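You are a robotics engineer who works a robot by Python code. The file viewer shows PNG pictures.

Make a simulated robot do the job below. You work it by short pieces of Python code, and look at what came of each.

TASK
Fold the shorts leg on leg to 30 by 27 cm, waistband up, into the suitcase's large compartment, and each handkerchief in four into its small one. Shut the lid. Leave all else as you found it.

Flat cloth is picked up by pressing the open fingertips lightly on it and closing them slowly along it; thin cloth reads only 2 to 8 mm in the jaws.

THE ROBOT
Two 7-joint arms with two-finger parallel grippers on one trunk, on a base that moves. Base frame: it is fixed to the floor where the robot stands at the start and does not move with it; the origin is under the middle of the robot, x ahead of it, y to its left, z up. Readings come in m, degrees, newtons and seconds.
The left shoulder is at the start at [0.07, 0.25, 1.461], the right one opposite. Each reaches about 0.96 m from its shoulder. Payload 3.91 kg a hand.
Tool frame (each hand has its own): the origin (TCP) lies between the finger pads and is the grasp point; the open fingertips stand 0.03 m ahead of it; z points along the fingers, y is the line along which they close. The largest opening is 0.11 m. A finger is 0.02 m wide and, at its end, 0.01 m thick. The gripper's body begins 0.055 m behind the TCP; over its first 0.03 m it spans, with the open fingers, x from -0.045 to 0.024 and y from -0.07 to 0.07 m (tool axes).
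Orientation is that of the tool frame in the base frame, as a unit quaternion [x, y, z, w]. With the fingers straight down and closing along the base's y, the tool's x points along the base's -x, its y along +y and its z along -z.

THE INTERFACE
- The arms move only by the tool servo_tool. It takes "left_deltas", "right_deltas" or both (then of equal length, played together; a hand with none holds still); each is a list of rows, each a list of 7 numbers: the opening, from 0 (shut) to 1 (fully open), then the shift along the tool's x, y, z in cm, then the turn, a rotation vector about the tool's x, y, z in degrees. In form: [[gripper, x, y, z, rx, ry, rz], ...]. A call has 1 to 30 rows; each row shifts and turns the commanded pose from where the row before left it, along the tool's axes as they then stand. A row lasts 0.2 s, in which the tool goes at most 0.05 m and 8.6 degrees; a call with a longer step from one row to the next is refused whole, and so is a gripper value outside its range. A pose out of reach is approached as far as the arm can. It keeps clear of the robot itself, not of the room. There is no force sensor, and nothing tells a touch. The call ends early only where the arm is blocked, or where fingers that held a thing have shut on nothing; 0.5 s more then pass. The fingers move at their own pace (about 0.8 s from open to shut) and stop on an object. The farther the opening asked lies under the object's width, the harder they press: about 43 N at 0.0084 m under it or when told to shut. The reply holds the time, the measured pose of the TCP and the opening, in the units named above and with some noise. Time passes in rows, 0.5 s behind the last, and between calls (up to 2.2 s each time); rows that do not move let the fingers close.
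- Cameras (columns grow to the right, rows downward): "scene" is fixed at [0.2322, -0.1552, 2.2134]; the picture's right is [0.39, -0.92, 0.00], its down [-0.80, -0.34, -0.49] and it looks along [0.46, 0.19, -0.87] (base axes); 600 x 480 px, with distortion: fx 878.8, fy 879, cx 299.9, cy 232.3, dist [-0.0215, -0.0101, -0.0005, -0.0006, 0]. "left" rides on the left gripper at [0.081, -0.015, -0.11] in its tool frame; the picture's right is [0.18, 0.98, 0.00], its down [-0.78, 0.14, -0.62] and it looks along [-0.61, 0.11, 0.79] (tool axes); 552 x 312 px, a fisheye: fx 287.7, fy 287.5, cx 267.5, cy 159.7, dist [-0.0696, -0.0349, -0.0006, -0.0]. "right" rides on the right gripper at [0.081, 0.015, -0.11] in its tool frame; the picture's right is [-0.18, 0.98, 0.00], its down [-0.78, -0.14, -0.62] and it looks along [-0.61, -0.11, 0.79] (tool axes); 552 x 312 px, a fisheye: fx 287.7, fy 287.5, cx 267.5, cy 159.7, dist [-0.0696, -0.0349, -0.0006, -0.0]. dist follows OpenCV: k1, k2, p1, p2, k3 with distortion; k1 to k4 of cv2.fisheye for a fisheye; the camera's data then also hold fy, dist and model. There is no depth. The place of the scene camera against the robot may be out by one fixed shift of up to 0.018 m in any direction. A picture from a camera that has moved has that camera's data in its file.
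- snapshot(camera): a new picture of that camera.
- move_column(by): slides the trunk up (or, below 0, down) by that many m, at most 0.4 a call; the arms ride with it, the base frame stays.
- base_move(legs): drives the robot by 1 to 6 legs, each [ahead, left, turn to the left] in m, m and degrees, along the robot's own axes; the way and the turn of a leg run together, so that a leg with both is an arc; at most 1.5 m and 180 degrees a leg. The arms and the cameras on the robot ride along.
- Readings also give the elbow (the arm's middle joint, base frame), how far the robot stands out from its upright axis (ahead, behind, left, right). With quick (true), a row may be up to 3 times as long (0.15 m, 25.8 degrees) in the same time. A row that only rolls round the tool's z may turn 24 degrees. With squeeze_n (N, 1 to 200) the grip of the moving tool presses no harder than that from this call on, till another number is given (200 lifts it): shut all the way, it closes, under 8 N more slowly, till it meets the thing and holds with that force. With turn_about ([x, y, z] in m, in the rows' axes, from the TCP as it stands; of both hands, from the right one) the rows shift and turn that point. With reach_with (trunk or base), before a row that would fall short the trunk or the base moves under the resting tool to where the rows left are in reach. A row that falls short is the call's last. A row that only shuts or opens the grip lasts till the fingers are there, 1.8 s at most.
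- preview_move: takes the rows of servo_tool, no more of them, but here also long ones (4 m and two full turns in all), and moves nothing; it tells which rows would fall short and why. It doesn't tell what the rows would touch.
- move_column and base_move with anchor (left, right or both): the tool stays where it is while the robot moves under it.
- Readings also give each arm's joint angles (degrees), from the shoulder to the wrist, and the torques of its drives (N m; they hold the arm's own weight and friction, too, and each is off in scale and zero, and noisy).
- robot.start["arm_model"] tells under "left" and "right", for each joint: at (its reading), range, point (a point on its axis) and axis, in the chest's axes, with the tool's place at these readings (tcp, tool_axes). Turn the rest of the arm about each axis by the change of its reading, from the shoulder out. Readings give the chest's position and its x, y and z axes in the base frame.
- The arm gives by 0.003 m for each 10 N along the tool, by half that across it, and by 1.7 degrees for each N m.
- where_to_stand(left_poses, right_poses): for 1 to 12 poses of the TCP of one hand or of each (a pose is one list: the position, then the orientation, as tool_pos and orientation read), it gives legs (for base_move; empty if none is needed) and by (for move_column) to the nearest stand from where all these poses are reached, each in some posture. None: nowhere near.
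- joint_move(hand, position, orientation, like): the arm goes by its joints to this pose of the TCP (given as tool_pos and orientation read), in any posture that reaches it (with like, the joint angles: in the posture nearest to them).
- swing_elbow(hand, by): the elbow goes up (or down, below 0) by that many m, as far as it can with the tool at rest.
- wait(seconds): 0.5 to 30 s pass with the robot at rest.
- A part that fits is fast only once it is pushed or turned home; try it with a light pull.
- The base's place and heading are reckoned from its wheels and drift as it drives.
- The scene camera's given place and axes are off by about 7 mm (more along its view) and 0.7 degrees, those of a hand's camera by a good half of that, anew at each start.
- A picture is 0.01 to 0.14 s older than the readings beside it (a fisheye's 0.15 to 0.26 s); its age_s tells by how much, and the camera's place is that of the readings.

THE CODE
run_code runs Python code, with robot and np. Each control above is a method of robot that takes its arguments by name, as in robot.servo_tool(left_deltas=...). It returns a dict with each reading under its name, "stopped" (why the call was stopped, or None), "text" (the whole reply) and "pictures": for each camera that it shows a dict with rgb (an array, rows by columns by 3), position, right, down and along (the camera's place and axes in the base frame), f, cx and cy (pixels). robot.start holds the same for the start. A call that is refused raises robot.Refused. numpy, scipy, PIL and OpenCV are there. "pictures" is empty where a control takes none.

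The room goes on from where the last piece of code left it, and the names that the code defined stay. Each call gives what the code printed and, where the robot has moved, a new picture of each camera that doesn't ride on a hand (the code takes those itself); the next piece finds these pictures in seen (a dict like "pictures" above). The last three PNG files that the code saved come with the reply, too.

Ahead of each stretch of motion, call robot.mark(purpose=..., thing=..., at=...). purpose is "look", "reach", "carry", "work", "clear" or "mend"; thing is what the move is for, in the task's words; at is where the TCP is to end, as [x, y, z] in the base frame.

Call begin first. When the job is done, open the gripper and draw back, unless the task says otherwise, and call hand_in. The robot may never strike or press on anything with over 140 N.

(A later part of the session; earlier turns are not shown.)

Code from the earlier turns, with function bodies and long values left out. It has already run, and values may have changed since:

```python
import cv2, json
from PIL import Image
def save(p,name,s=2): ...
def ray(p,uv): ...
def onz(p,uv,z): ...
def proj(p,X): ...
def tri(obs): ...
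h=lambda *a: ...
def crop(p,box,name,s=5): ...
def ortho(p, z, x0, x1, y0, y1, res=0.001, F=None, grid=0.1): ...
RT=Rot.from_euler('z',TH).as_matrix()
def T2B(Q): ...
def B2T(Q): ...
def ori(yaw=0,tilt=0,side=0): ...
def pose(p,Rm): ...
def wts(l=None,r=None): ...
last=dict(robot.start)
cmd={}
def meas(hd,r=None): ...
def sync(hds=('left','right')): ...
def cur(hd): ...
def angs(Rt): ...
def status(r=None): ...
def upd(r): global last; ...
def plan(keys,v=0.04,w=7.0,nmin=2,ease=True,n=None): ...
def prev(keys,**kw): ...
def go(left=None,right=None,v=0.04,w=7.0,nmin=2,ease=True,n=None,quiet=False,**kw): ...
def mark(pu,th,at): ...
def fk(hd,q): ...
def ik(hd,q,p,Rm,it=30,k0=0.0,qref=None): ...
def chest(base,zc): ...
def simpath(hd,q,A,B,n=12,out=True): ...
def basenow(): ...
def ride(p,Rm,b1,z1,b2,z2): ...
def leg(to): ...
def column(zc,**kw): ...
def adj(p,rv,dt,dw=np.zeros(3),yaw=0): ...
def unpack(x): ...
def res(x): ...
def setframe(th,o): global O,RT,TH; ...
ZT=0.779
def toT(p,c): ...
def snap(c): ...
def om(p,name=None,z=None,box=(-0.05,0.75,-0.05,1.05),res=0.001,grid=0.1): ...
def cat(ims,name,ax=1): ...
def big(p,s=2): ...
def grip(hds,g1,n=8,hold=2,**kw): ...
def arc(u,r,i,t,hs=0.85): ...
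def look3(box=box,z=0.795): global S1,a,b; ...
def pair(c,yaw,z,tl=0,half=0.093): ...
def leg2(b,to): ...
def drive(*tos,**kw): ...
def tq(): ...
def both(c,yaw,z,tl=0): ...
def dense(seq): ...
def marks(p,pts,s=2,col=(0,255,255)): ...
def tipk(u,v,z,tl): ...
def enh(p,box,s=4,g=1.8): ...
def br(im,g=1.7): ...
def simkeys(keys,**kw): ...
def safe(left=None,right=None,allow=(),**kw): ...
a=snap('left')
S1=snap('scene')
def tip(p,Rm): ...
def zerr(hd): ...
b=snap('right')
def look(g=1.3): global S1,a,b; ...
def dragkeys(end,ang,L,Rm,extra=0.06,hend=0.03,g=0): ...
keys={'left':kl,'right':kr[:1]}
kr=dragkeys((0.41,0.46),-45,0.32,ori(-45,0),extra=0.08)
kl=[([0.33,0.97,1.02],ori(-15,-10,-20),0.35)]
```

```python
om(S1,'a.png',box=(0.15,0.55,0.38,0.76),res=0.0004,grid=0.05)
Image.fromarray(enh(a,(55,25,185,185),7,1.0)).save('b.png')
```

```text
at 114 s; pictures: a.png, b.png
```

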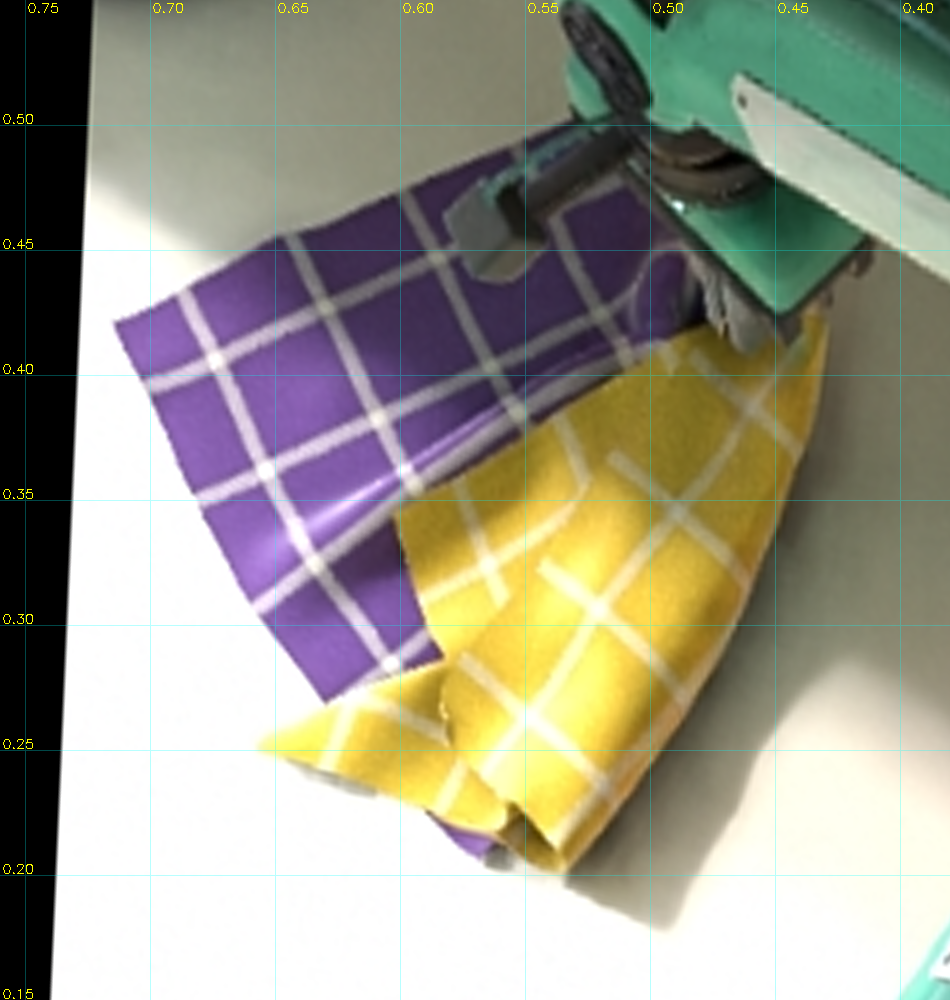

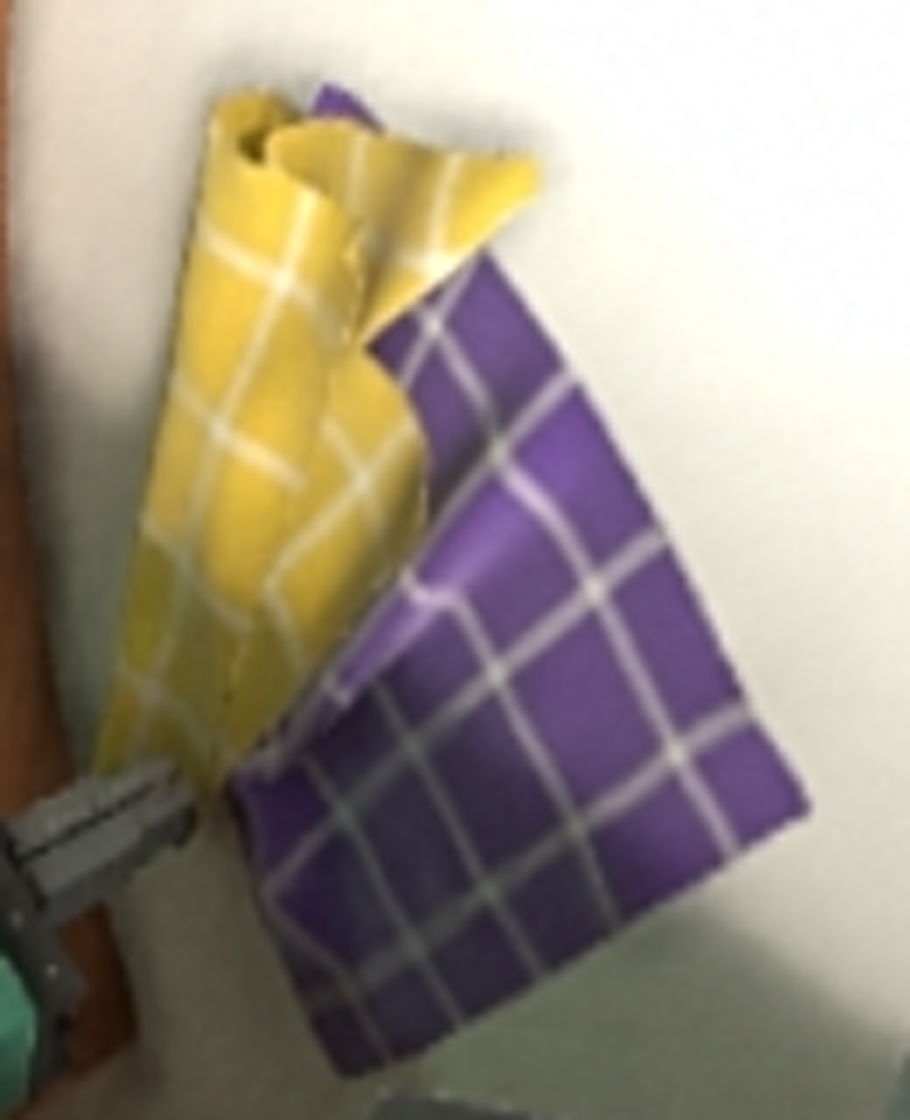

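```python
def edgegrasp(c,other,inside,op=0.034,along=0.016,lap=0.005,near=90):
    """corner c, held edge runs toward other; inside: any point inside the cloth. returns tip xy and yaw nearest to `near`"""
    c=np.array(c[:2],float); e=np.array(other[:2])-c; e/=np.linalg.norm(e); n=np.array([-e[1],e[0]])
    if n@(np.array(inside[:2])-c)<0: n=-n
    p=c+along*e+(op/2+lap)*n
    y=np.degrees(np.arctan2(e[1],e[0])); y=y+180*np.round((near-y)/180)
    return p,y
p,y=edgegrasp((0.421,0.713),(0.51,0.48),(0.35,0.6)); print(p,y)
mark('mend','purple handkerchief',[p[0],p[1],0.81])
safe(left=[([0.36,0.83,0.97],ori(50,-5,-5),0.33),([p[0],p[1],0.865],ori(y),0.31)])
a=snap('left')
def omz(p,c,r=0.08,res=0.0003,z=None,pts=(),grid=0.02):
    bx_=(c[0]-r,c[0]+r,c[1]-r,c[1]+r); im=om(p,box=bx_,res=res,grid=grid,z=z)
    for q in pts: cv2.drawMarker(im,(int((bx_[3]-q[1])/res),int((bx_[1]-q[0])/res)),(255,0,0),cv2.MARKER_CROSS,14,1)
    return im
cat([big(a),omz(a,p,pts=[p,(0.421,0.713)])],'a.png')
```

```text
[0.4062 0.6902] 110.90556933691552
20 rows: every row is in reach
left T [0.4058 0.691  0.865 ] ang [110.8  -0.2   0.2] err mm [-0.4  0.8  0. ] grip 0.036 elbow [0.27 1.04 1.12] q [68.8, 28.0, -88.5, 89.5, -108.8, 81.2, 3.4]
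right T [0.4092 0.46   0.8401] ang [-44.9  -0.1   0.2] err mm [-0.8  0.   1.1] grip 0.0018 elbow [0.16 0.22 1.18] q [80.7, 24.4, -108.9, 79.5, 85.2, -65.9, 92.5]
base [-0.2     0.6917] -9.7 chest z 1.2495 out [0.7, 0.29, 0.49, 0.48] t 118.7 stopped None
at 119 s; pictures: scene, a.png
```

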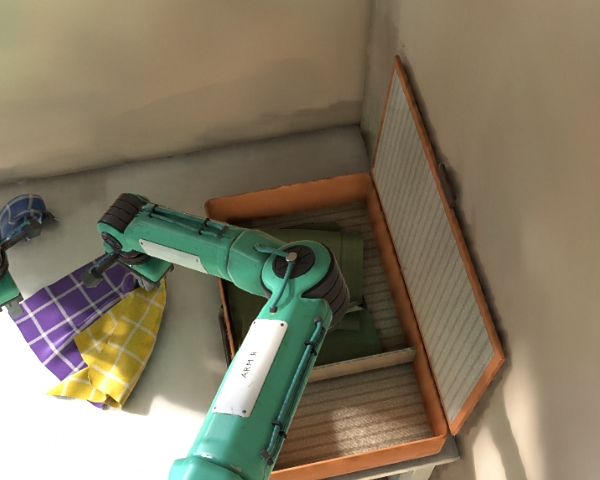

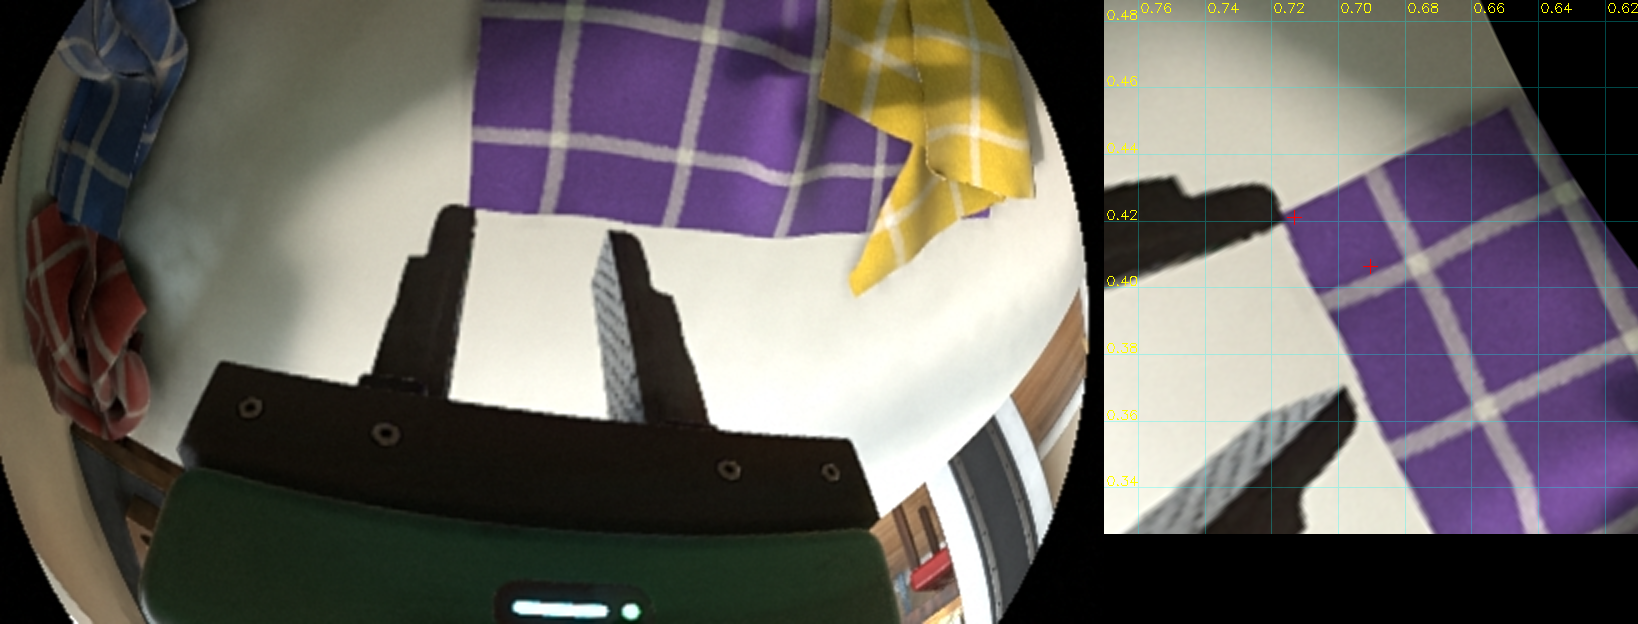

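```python
def pinch(targets,z=0.8095,n=3,show=True):
    """targets {hand:(xy,R)}: come down, press lightly, close slowly"""
    t0=tq(); ks={}
    for hd,(p,Rm) in targets.items():
        ks[hd]=[(tip([p[0],p[1],z-0.03+0.016],Rm),Rm,None),(tip([p[0],p[1],z-0.03],Rm),Rm,None)]
    go(**ks,v=0.02,quiet=True); t1=tq()
    for hd in targets: print(hd,'give mm %.1f'%(zerr(hd)*1000),'dtq',(t1[hd]-t0[hd])[:4].round(1))
    pre={hd:snap(hd) for hd in targets}
    grip(list(targets),0.0,n=n,hold=0)
    post={hd:snap(hd) for hd in targets}
    for hd in targets: print(hd,'grip',last[hd+'_grip_width'],B2T(last[hd+'_tool_pos']))
    if show: cat([np.vstack([enh(pre[hd],(160,20,380,200),3,1.2),enh(post[hd],(160,20,380,200),3,1.2)]) for hd in targets],'c.png')
pinch({'left':((0.4068,0.6935),ori(112))})
```

```text
left give mm 3.3 dtq [-3.9  0.3 -3.6 -1.2]
left grip 0.0018 [0.4064 0.6933 0.813 ]
at 122 s; pictures: scene, c.png
```

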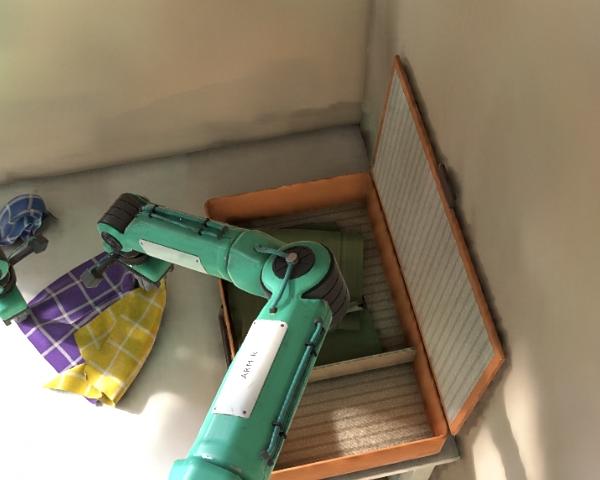

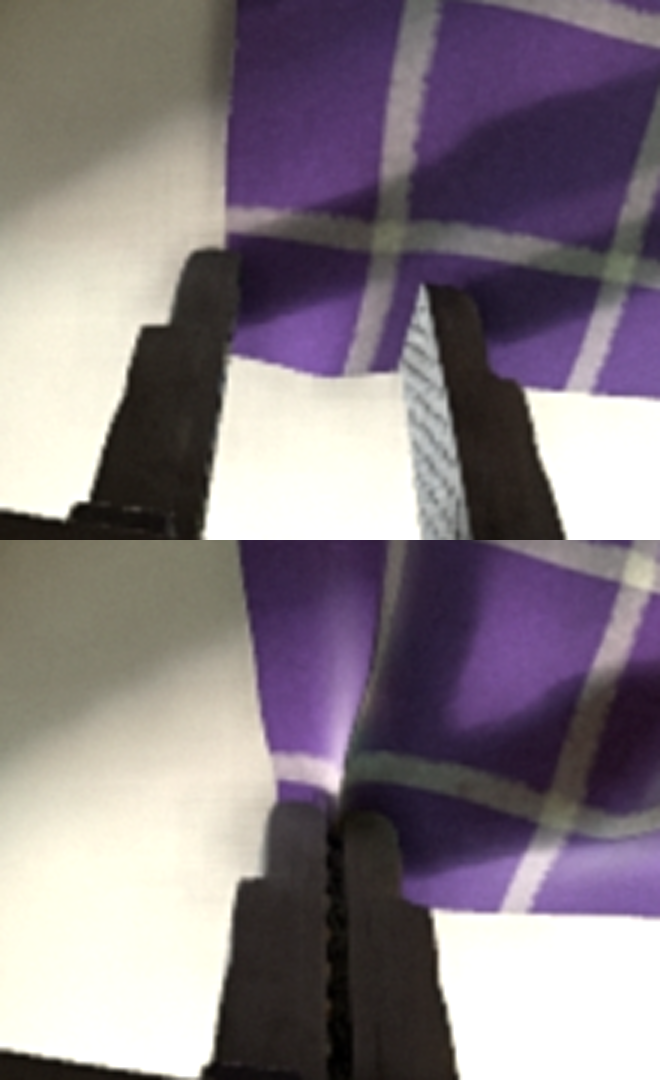

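```python
mark('mend','yellow handkerchief',[0.45,0.38,1.2])
safe(right=[([0.41,0.455,0.92],ori(-40,0),0),([0.42,0.42,1.08],ori(-25,0),0),([0.45,0.36,1.20],ori(-10,0),0)],v=0.035)
look(1.2); crop(S1,(0,100,300,440),'b.png',4)
```

```text
13 rows: every row is in reach
left T [0.4071 0.692  0.8132] ang [112.2  -0.5   0.1] err mm [ 0.3 -1.5  3.7] grip 0.0018 elbow [0.27 1.03 1.09] q [65.0, 26.6, -89.9, 85.0, -111.8, 76.6, 3.1]
right T [0.4492 0.3608 1.1988] ang [-9.9 -0.3  0.1] err mm [-0.8  0.8 -1.2] grip 0.0018 elbow [0.12 0.18 1.35] q [106.9, 32.2, -96.9, 74.3, 103.3, -95.9, 42.1]
base [-0.2     0.6917] -9.7 chest z 1.2498 out [0.75, 0.29, 0.48, 0.52] t 124.8 stopped None
at 125 s; pictures: scene, a.png, b.png
```

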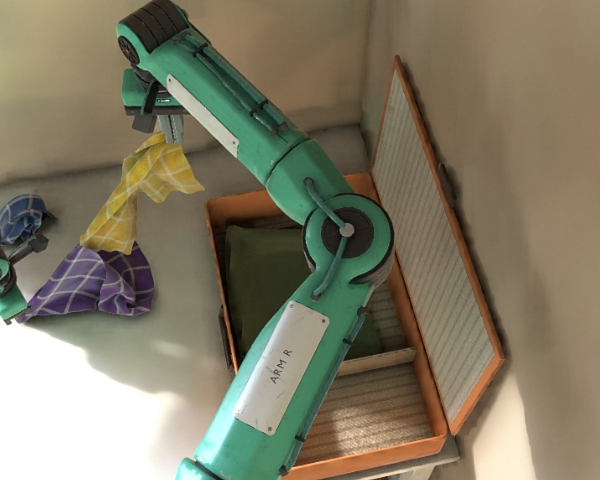

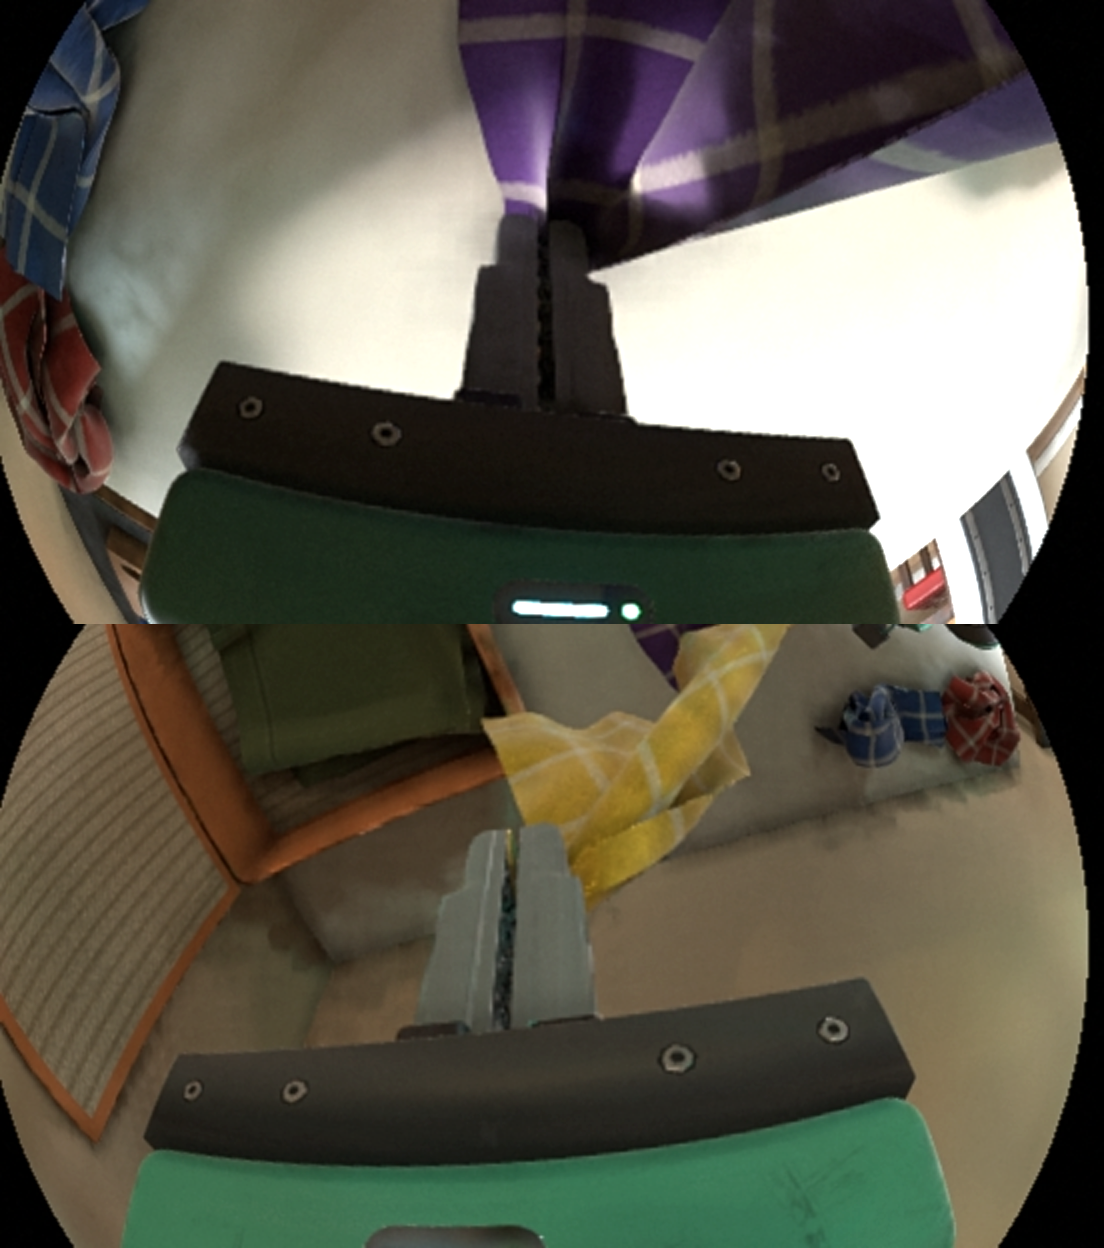

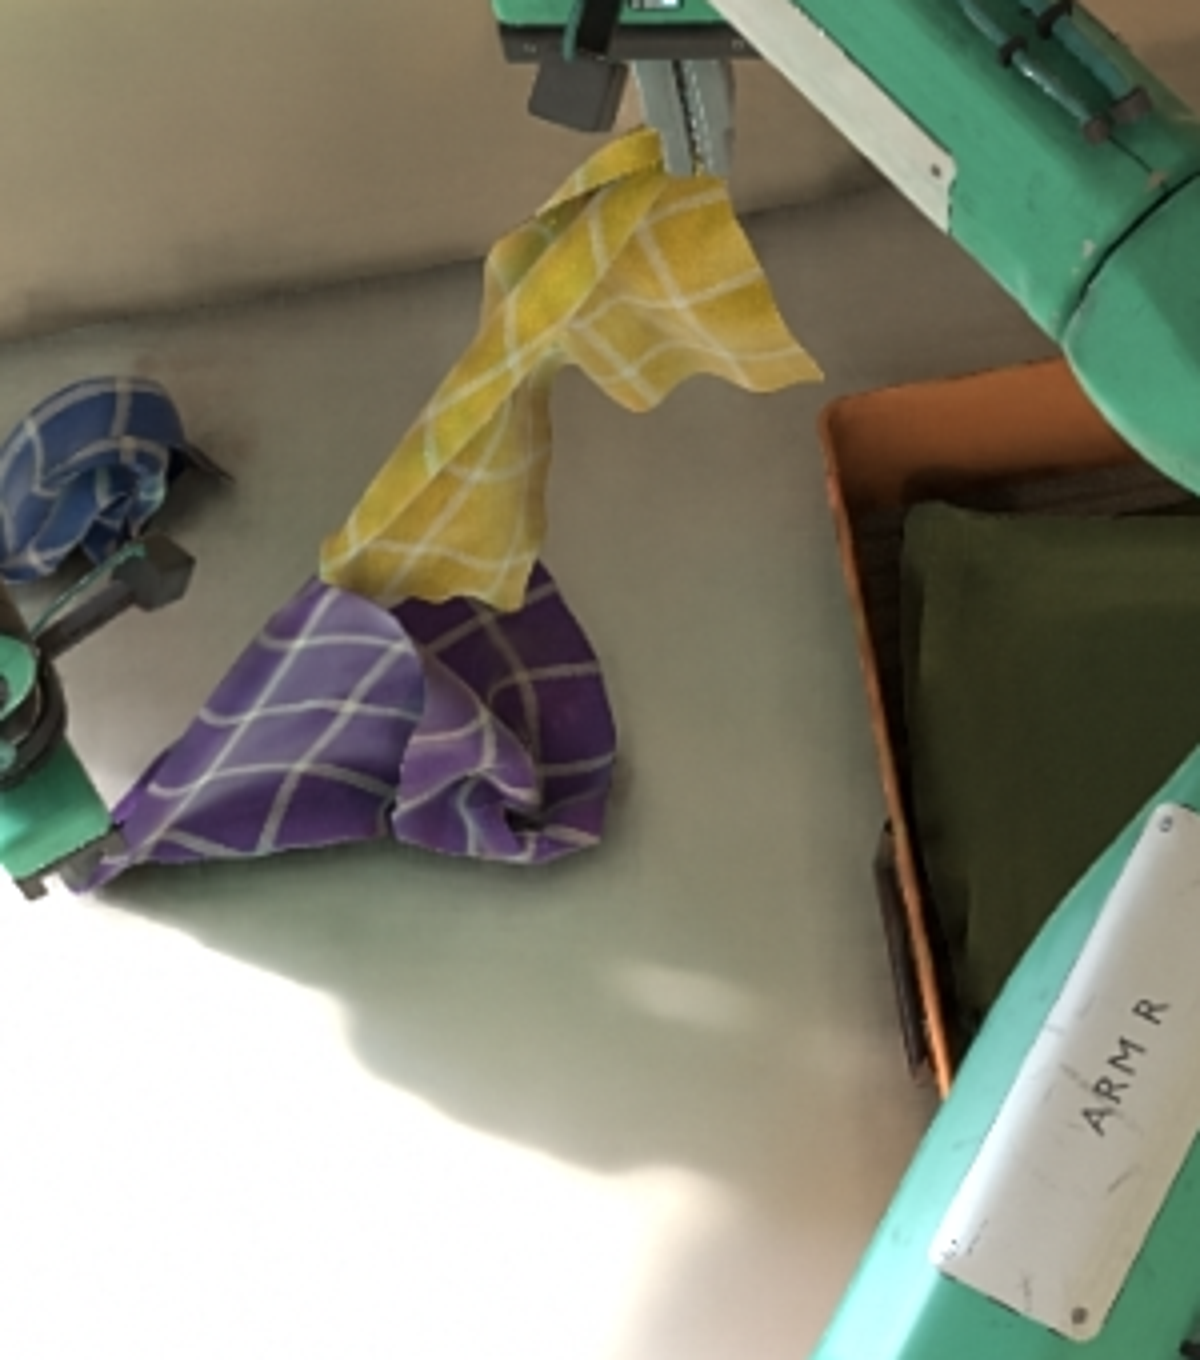

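```python
t0=tq()
safe(right=[([0.454,0.328,1.238],ori(-10,0),0)],v=0.012)
print({hd:(tq()[hd]-t0[hd]).round(1) for hd in cmd})
look(1.2); crop(S1,(0,70,300,370),'b.png',4)
```

```text
6 rows: every row is in reach
left T [0.4078 0.6871 0.8183] ang [112.3  -1.5   0.4] err mm [ 1.  -6.4  8.8] grip 0.0018 elbow [0.27 1.03 1.1 ] q [65.1, 26.7, -89.4, 85.5, -111.6, 76.1, 3.2]
right T [0.4524 0.3329 1.2313] ang [-9.1 -1.   0.5] err mm [-1.6  4.9 -6.7] grip 0.0018 elbow [0.12 0.18 1.36] q [108.5, 32.6, -95.5, 69.8, 104.0, -99.9, 36.9]
base [-0.2     0.6917] -9.7 chest z 1.2498 out [0.76, 0.29, 0.48, 0.53] t 128.7 stopped None
{'left': array([-6. ,  8.3, -5. , -2.6, -0.4,  2.6, -0. ]), 'right': array([ 7.2,  5.6,  2.6, -4.5, -2. , -0.4,  0.1])}
at 129 s; pictures: scene, a.png, b.png
```

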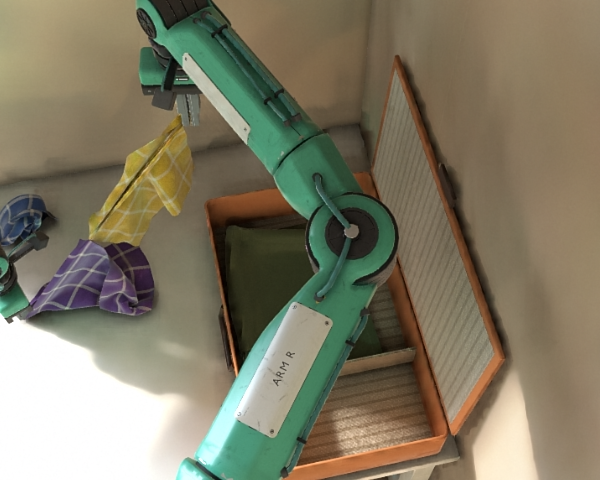

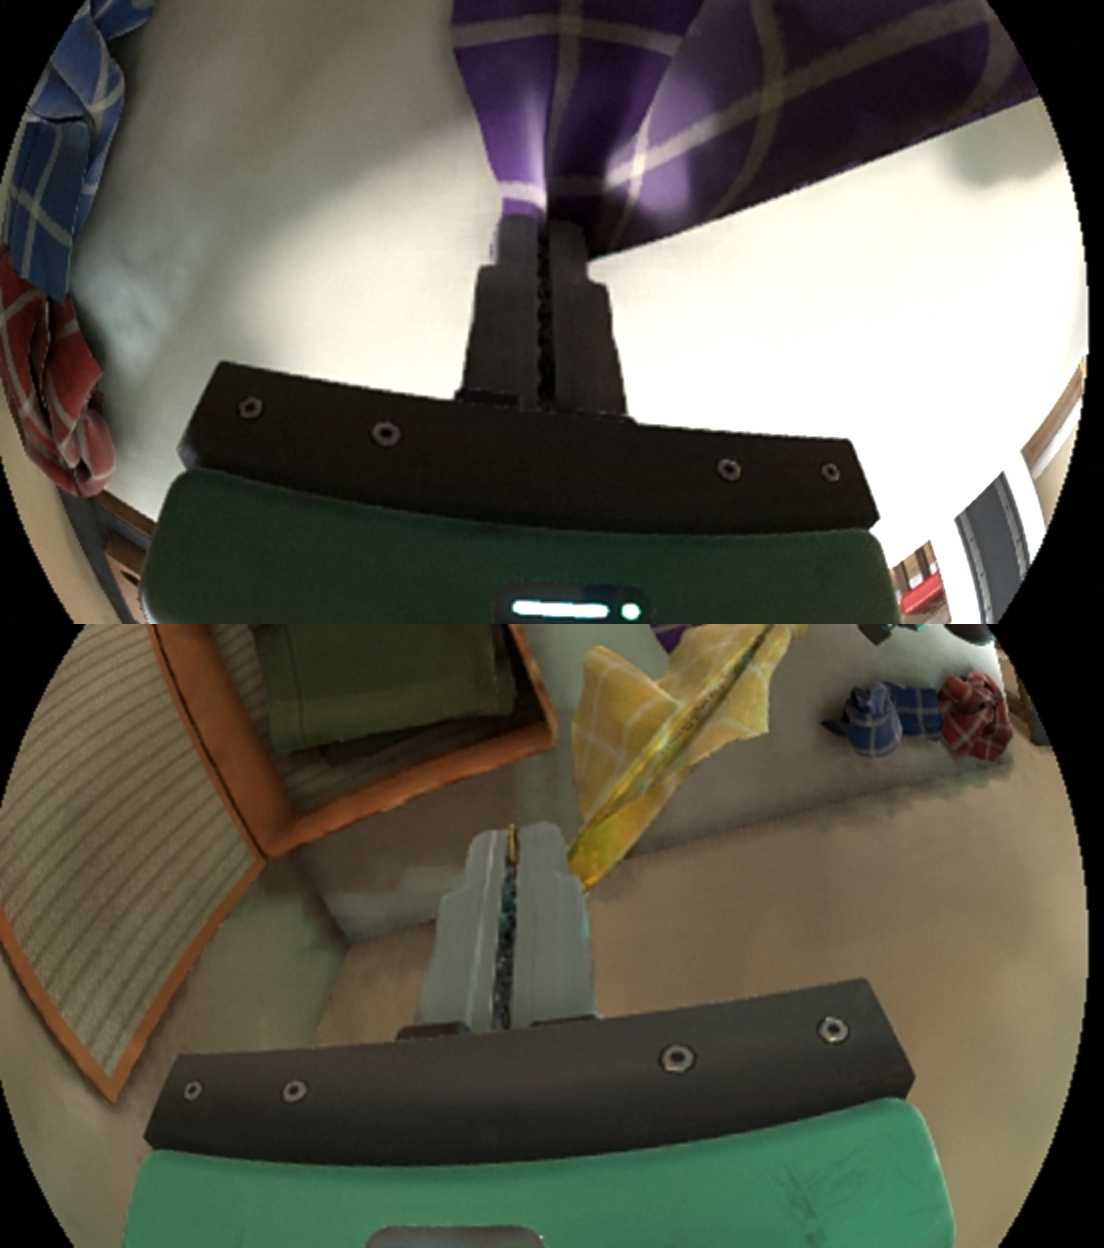

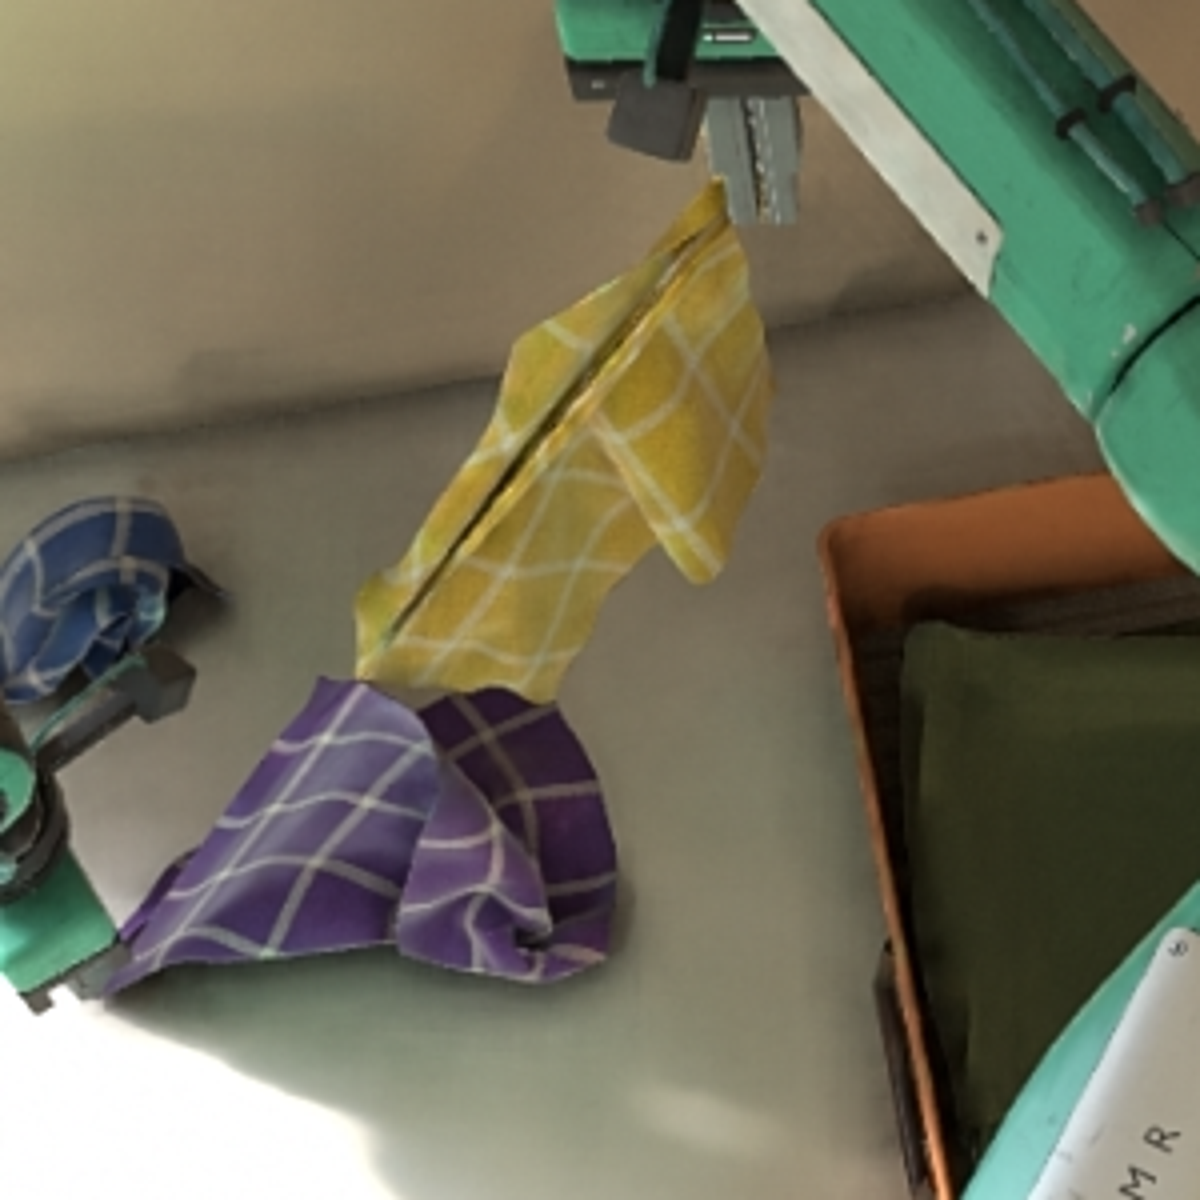

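```python
def load():
    return {hd:((meas(hd)[0]-cmd[hd][0])@RT*1000).round(1).tolist() for hd in cmd}
d=np.array([0.08,-0.645,0.76])
for i in range(2):
    p,Rm,_=cur('right')
    r=go(right=[(p+0.011*d,Rm,0)],v=0.006,quiet=True)
    print(load(),last['left_grip_width'],last['right_grip_width'],{hd:(tq()[hd]-t0[hd]).round(1) for hd in cmd})
    if r['stopped'] or abs(load()['right'][2])<3.5: break
look(1.2); crop(S1,(40,170,180,310),'b.png',8)
```

```text
{'left': [1.3, -8.0, 10.6], 'right': [-1.8, 5.1, -8.2]} 0.0018 0.0018 {'left': array([-8.1,  9.8, -7.5, -4.3, -0.5,  3.6, -0.1]), 'right': array([ 9.7,  7.4,  3.3, -5.9, -2.6, -0.5,  0.2])}
{'left': [2.0, -9.8, 13.1], 'right': [-2.1, 6.7, -10.1]} 0.0018 0.0018 {'left': array([-11.1,  12. ,  -9. ,  -4.9,  -0.6,   4.4,  -0.3]), 'right': array([11.8,  8.5,  3.4, -7.5, -3.3, -0.5,  0.2])}
at 133 s; pictures: scene, a.png, b.png
```

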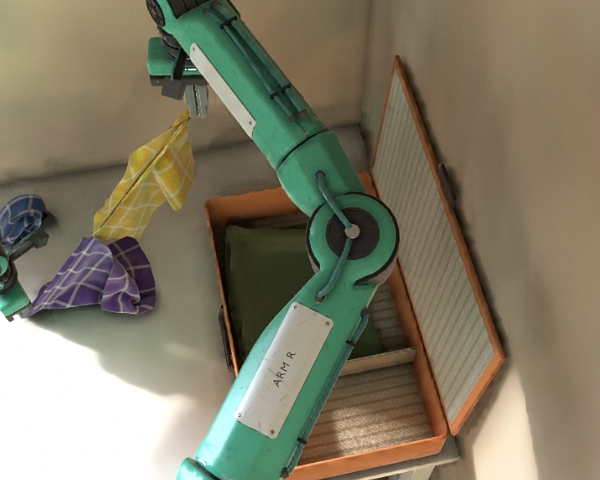

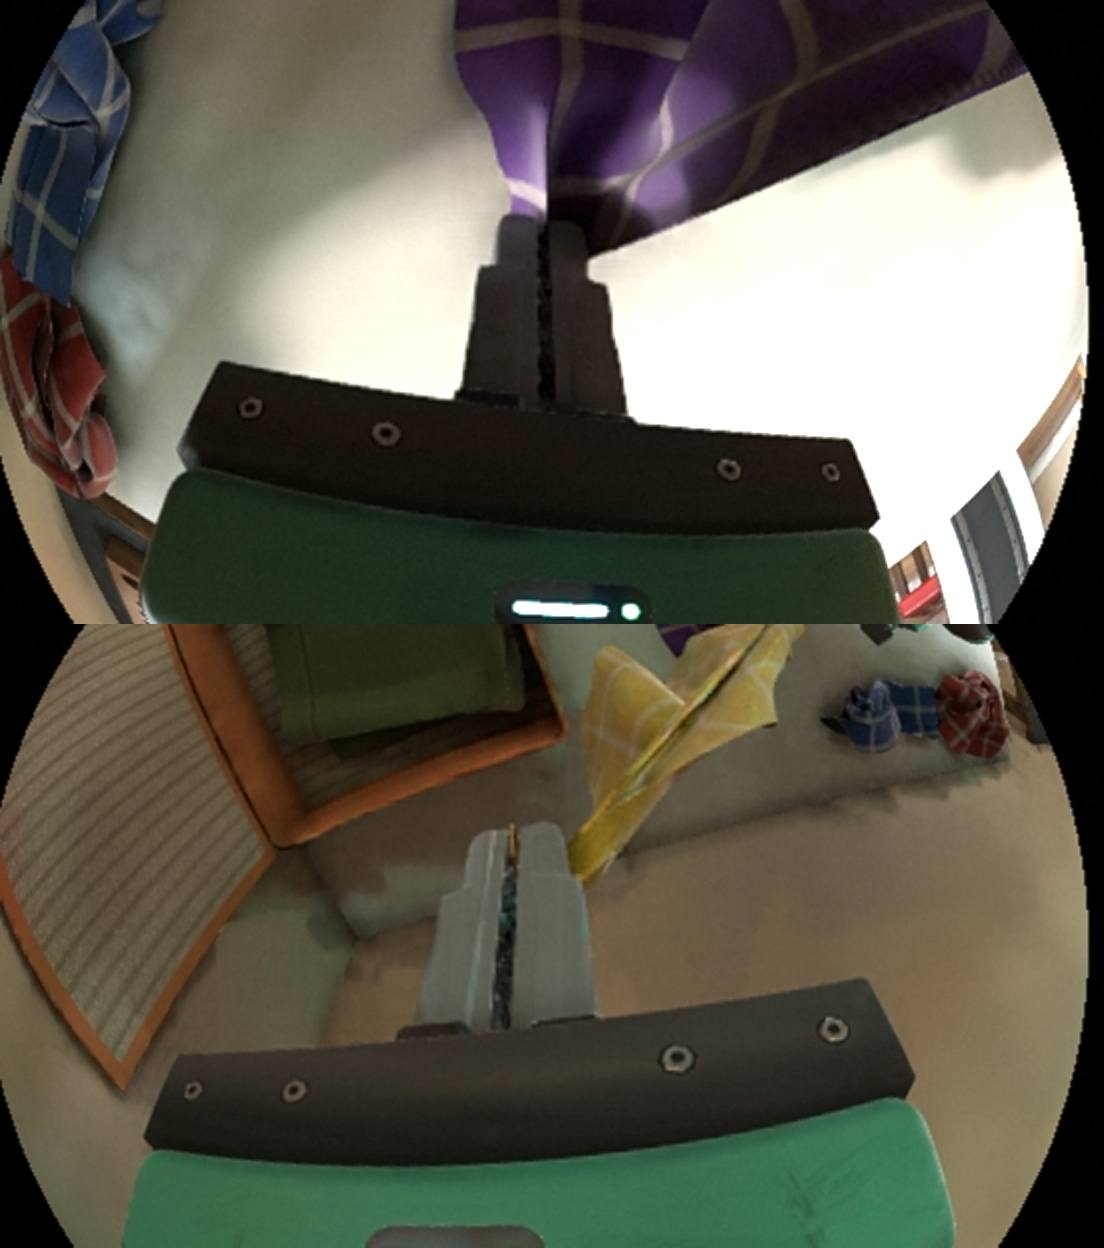

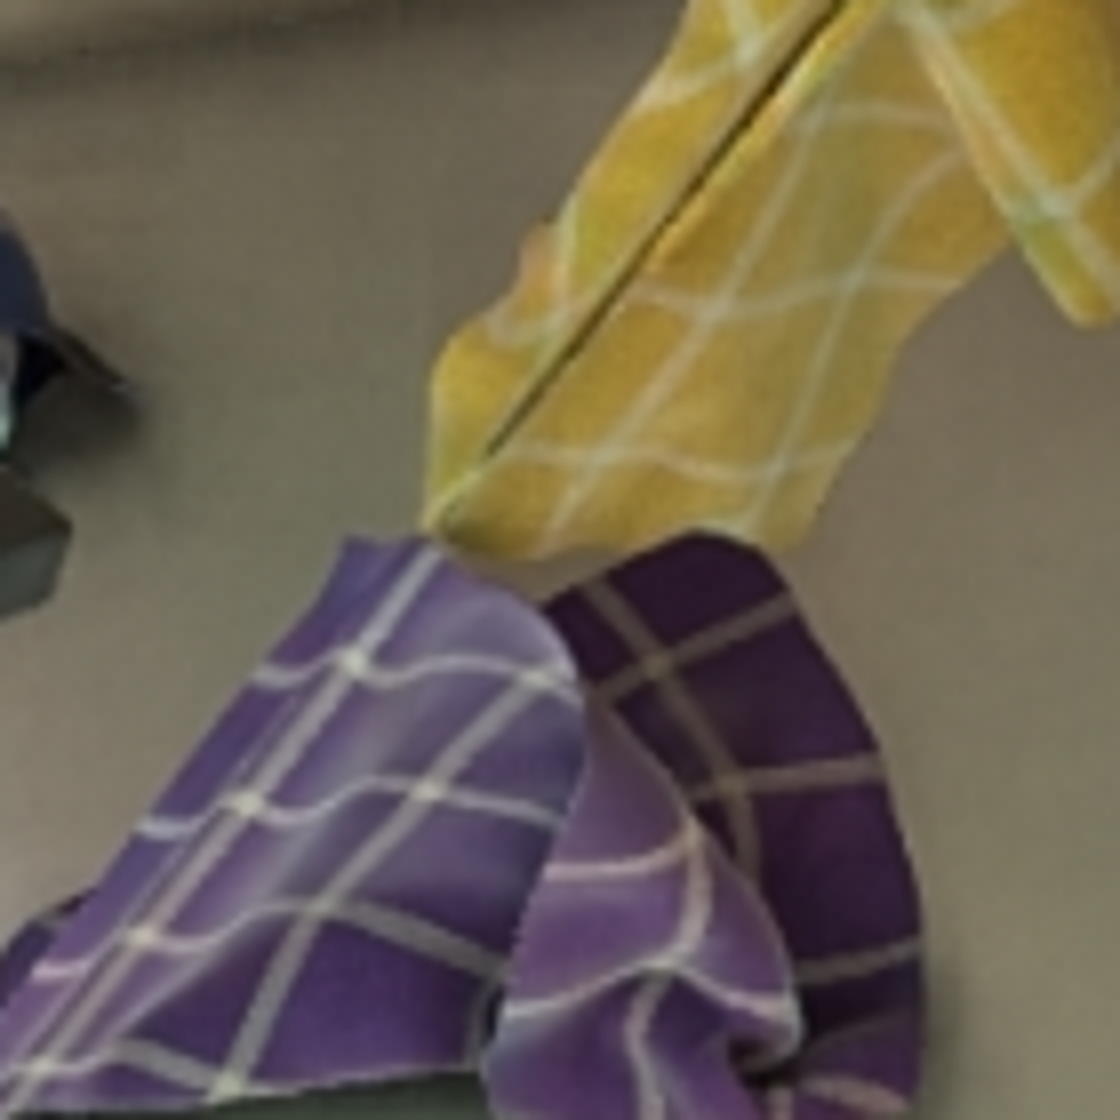

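```python
import time
mark('mend','yellow and purple handkerchief',[0.36,0.45,1.12])
tw=time.time(); ts=last['time_s']
ok=safe(left=[([0.405,0.69,0.84],ori(112),0),([0.36,0.80,1.11],ori(95),0)],right=[([0.445,0.38,1.18],ori(-5,0),0),([0.36,0.45,1.11],ori(30,0),0)],v=0.035)
print('wall',time.time()-tw,'sim',last['time_s']-ts)
def world_rows(hd,ds,g=0):
    Rm=cur(hd)[1]; return [[g]+list(map(float,Rm.T@np.array(d)*100))+[0,0,0] for d in ds]
if ok:
    A=0.05
    dl=[[0,0.02,A],[0,-0.02,-2*A],[0,0.02,2*A],[0,-0.02,-2*A],[0,0.02,2*A],[0,-0.02,-A]]
    dr=[[0.03,0,A],[-0.06,0,-2*A],[0.06,0,2*A],[-0.06,0,-2*A],[0.06,0,2*A],[-0.03,0,-A]]
    r=upd(robot.servo_tool(left_deltas=world_rows('left',dl),right_deltas=world_rows('right',dr),quick=True)); status()
    look(1.2); crop(S1,(0,70,300,370),'b.png',4)
```

```text
13 rows: every row is in reach
left T [0.3593 0.8006 1.1097] ang [95.2 -0.   0.1] err mm [-0.7  0.6 -0.3] grip 0.0018 elbow [0.24 1.15 1.24] q [87.3, 46.6, -78.2, 112.3, -88.0, 99.7, -9.2]
right T [0.359  0.4504 1.1108] ang [30. -0.  0.] err mm [-1.   0.4  0.8] grip 0.0018 elbow [0.12 0.17 1.31] q [101.2, 35.1, -96.8, 99.1, 98.8, -88.1, 23.4]
base [-0.2     0.6917] -9.7 chest z 1.2476 out [0.65, 0.29, 0.6, 0.54] t 137.2 stopped None
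wall 6.091692924499512 sim 4.0
left T [0.3587 0.8003 1.11  ] ang [95.2 -0.   0.1] err mm [-1.3  0.3  0. ] grip 0.0018 elbow [0.24 1.15 1.24] q [86.8, 46.6, -77.8, 112.5, -88.4, 99.8, -9.1]
right T [0.3589 0.4506 1.1104] ang [30.   0.1 -0.1] err mm [-1.1  0.6  0.4] grip 0.0018 elbow [0.12 0.17 1.31] q [100.7, 35.1, -96.5, 99.2, 98.3, -88.2, 23.6]
base [-0.2001  0.6916] -9.7 chest z 1.25 out [0.65, 0.29, 0.6, 0.54] t 139.0 stopped None
at 139 s; pictures: scene, a.png, b.png
```

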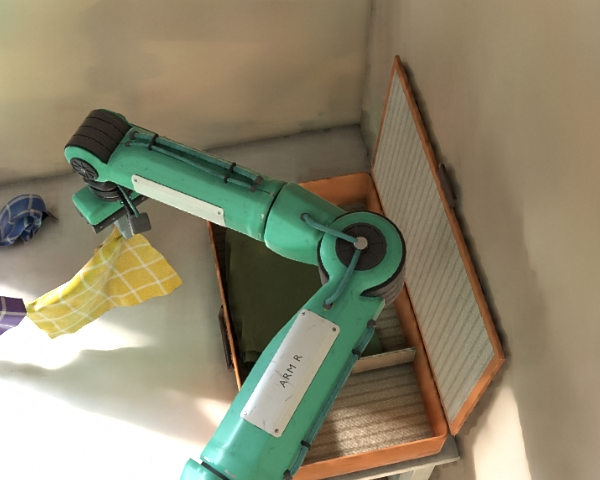

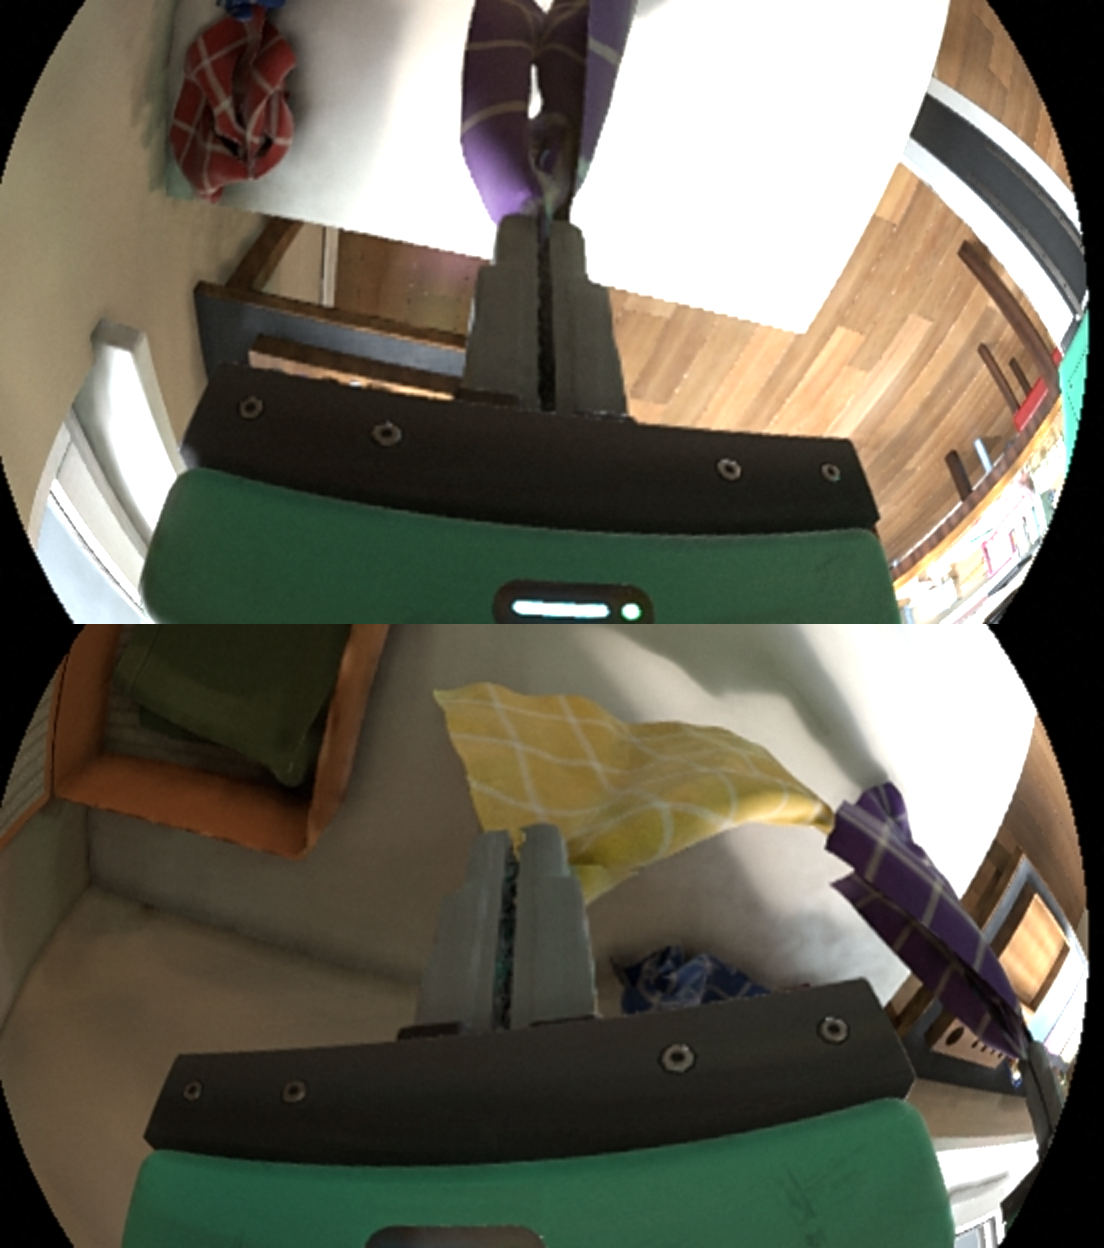

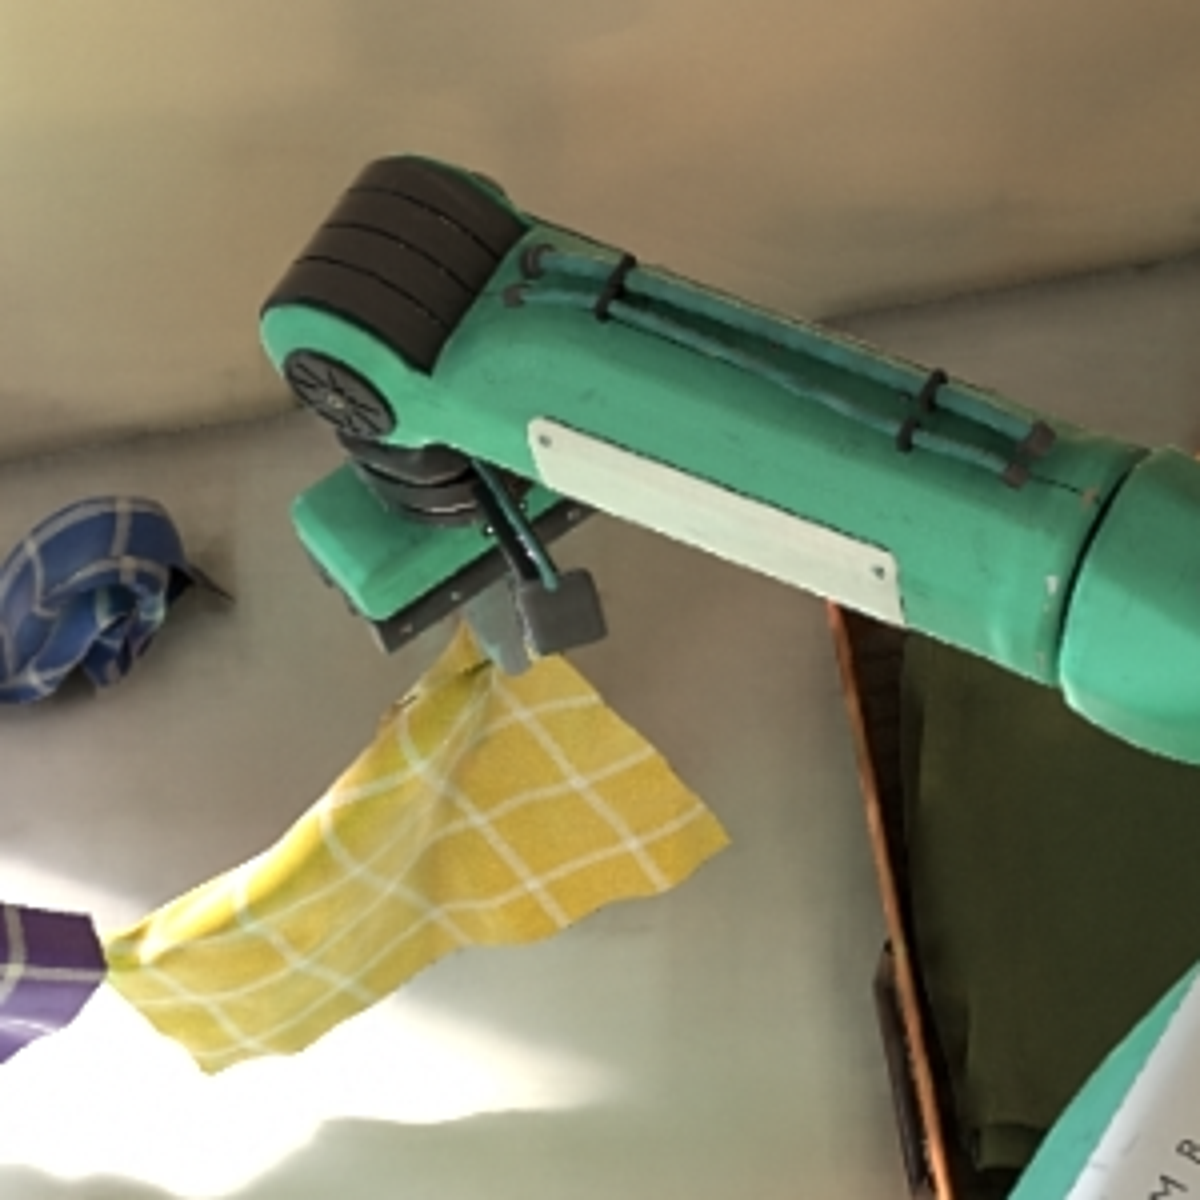

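```python
cat([enh(a,(215,0,335,125),6,1.5),enh(b,(385,65,475,155),8,1.5)],'a.png')
Image.fromarray(enh(b,(205,15,545,225),4,1.4)).save('b.png')
print(tri([(b,h(832,198)),(S1,(26.3,310.5))]), 'yellow B',tri([(b,h(435,66)),(S1,(182,280))]),'C',tri([(b,h(745,112)),(S1,(52,338.5))]))
```

```text
(array([0.3447, 0.6479, 0.9204]), [array([-0.2, -1.4]), array([-0.7, -0.9])]) yellow B (array([0.3783, 0.3928, 0.8593]), [array([ 1.7, -0.4]), array([ 1. , -0.9])]) C (array([0.3465, 0.6345, 0.7824]), [array([1.7, 3. ]), array([2.9, 1.6])])
at 139 s; pictures: a.png, b.png
```

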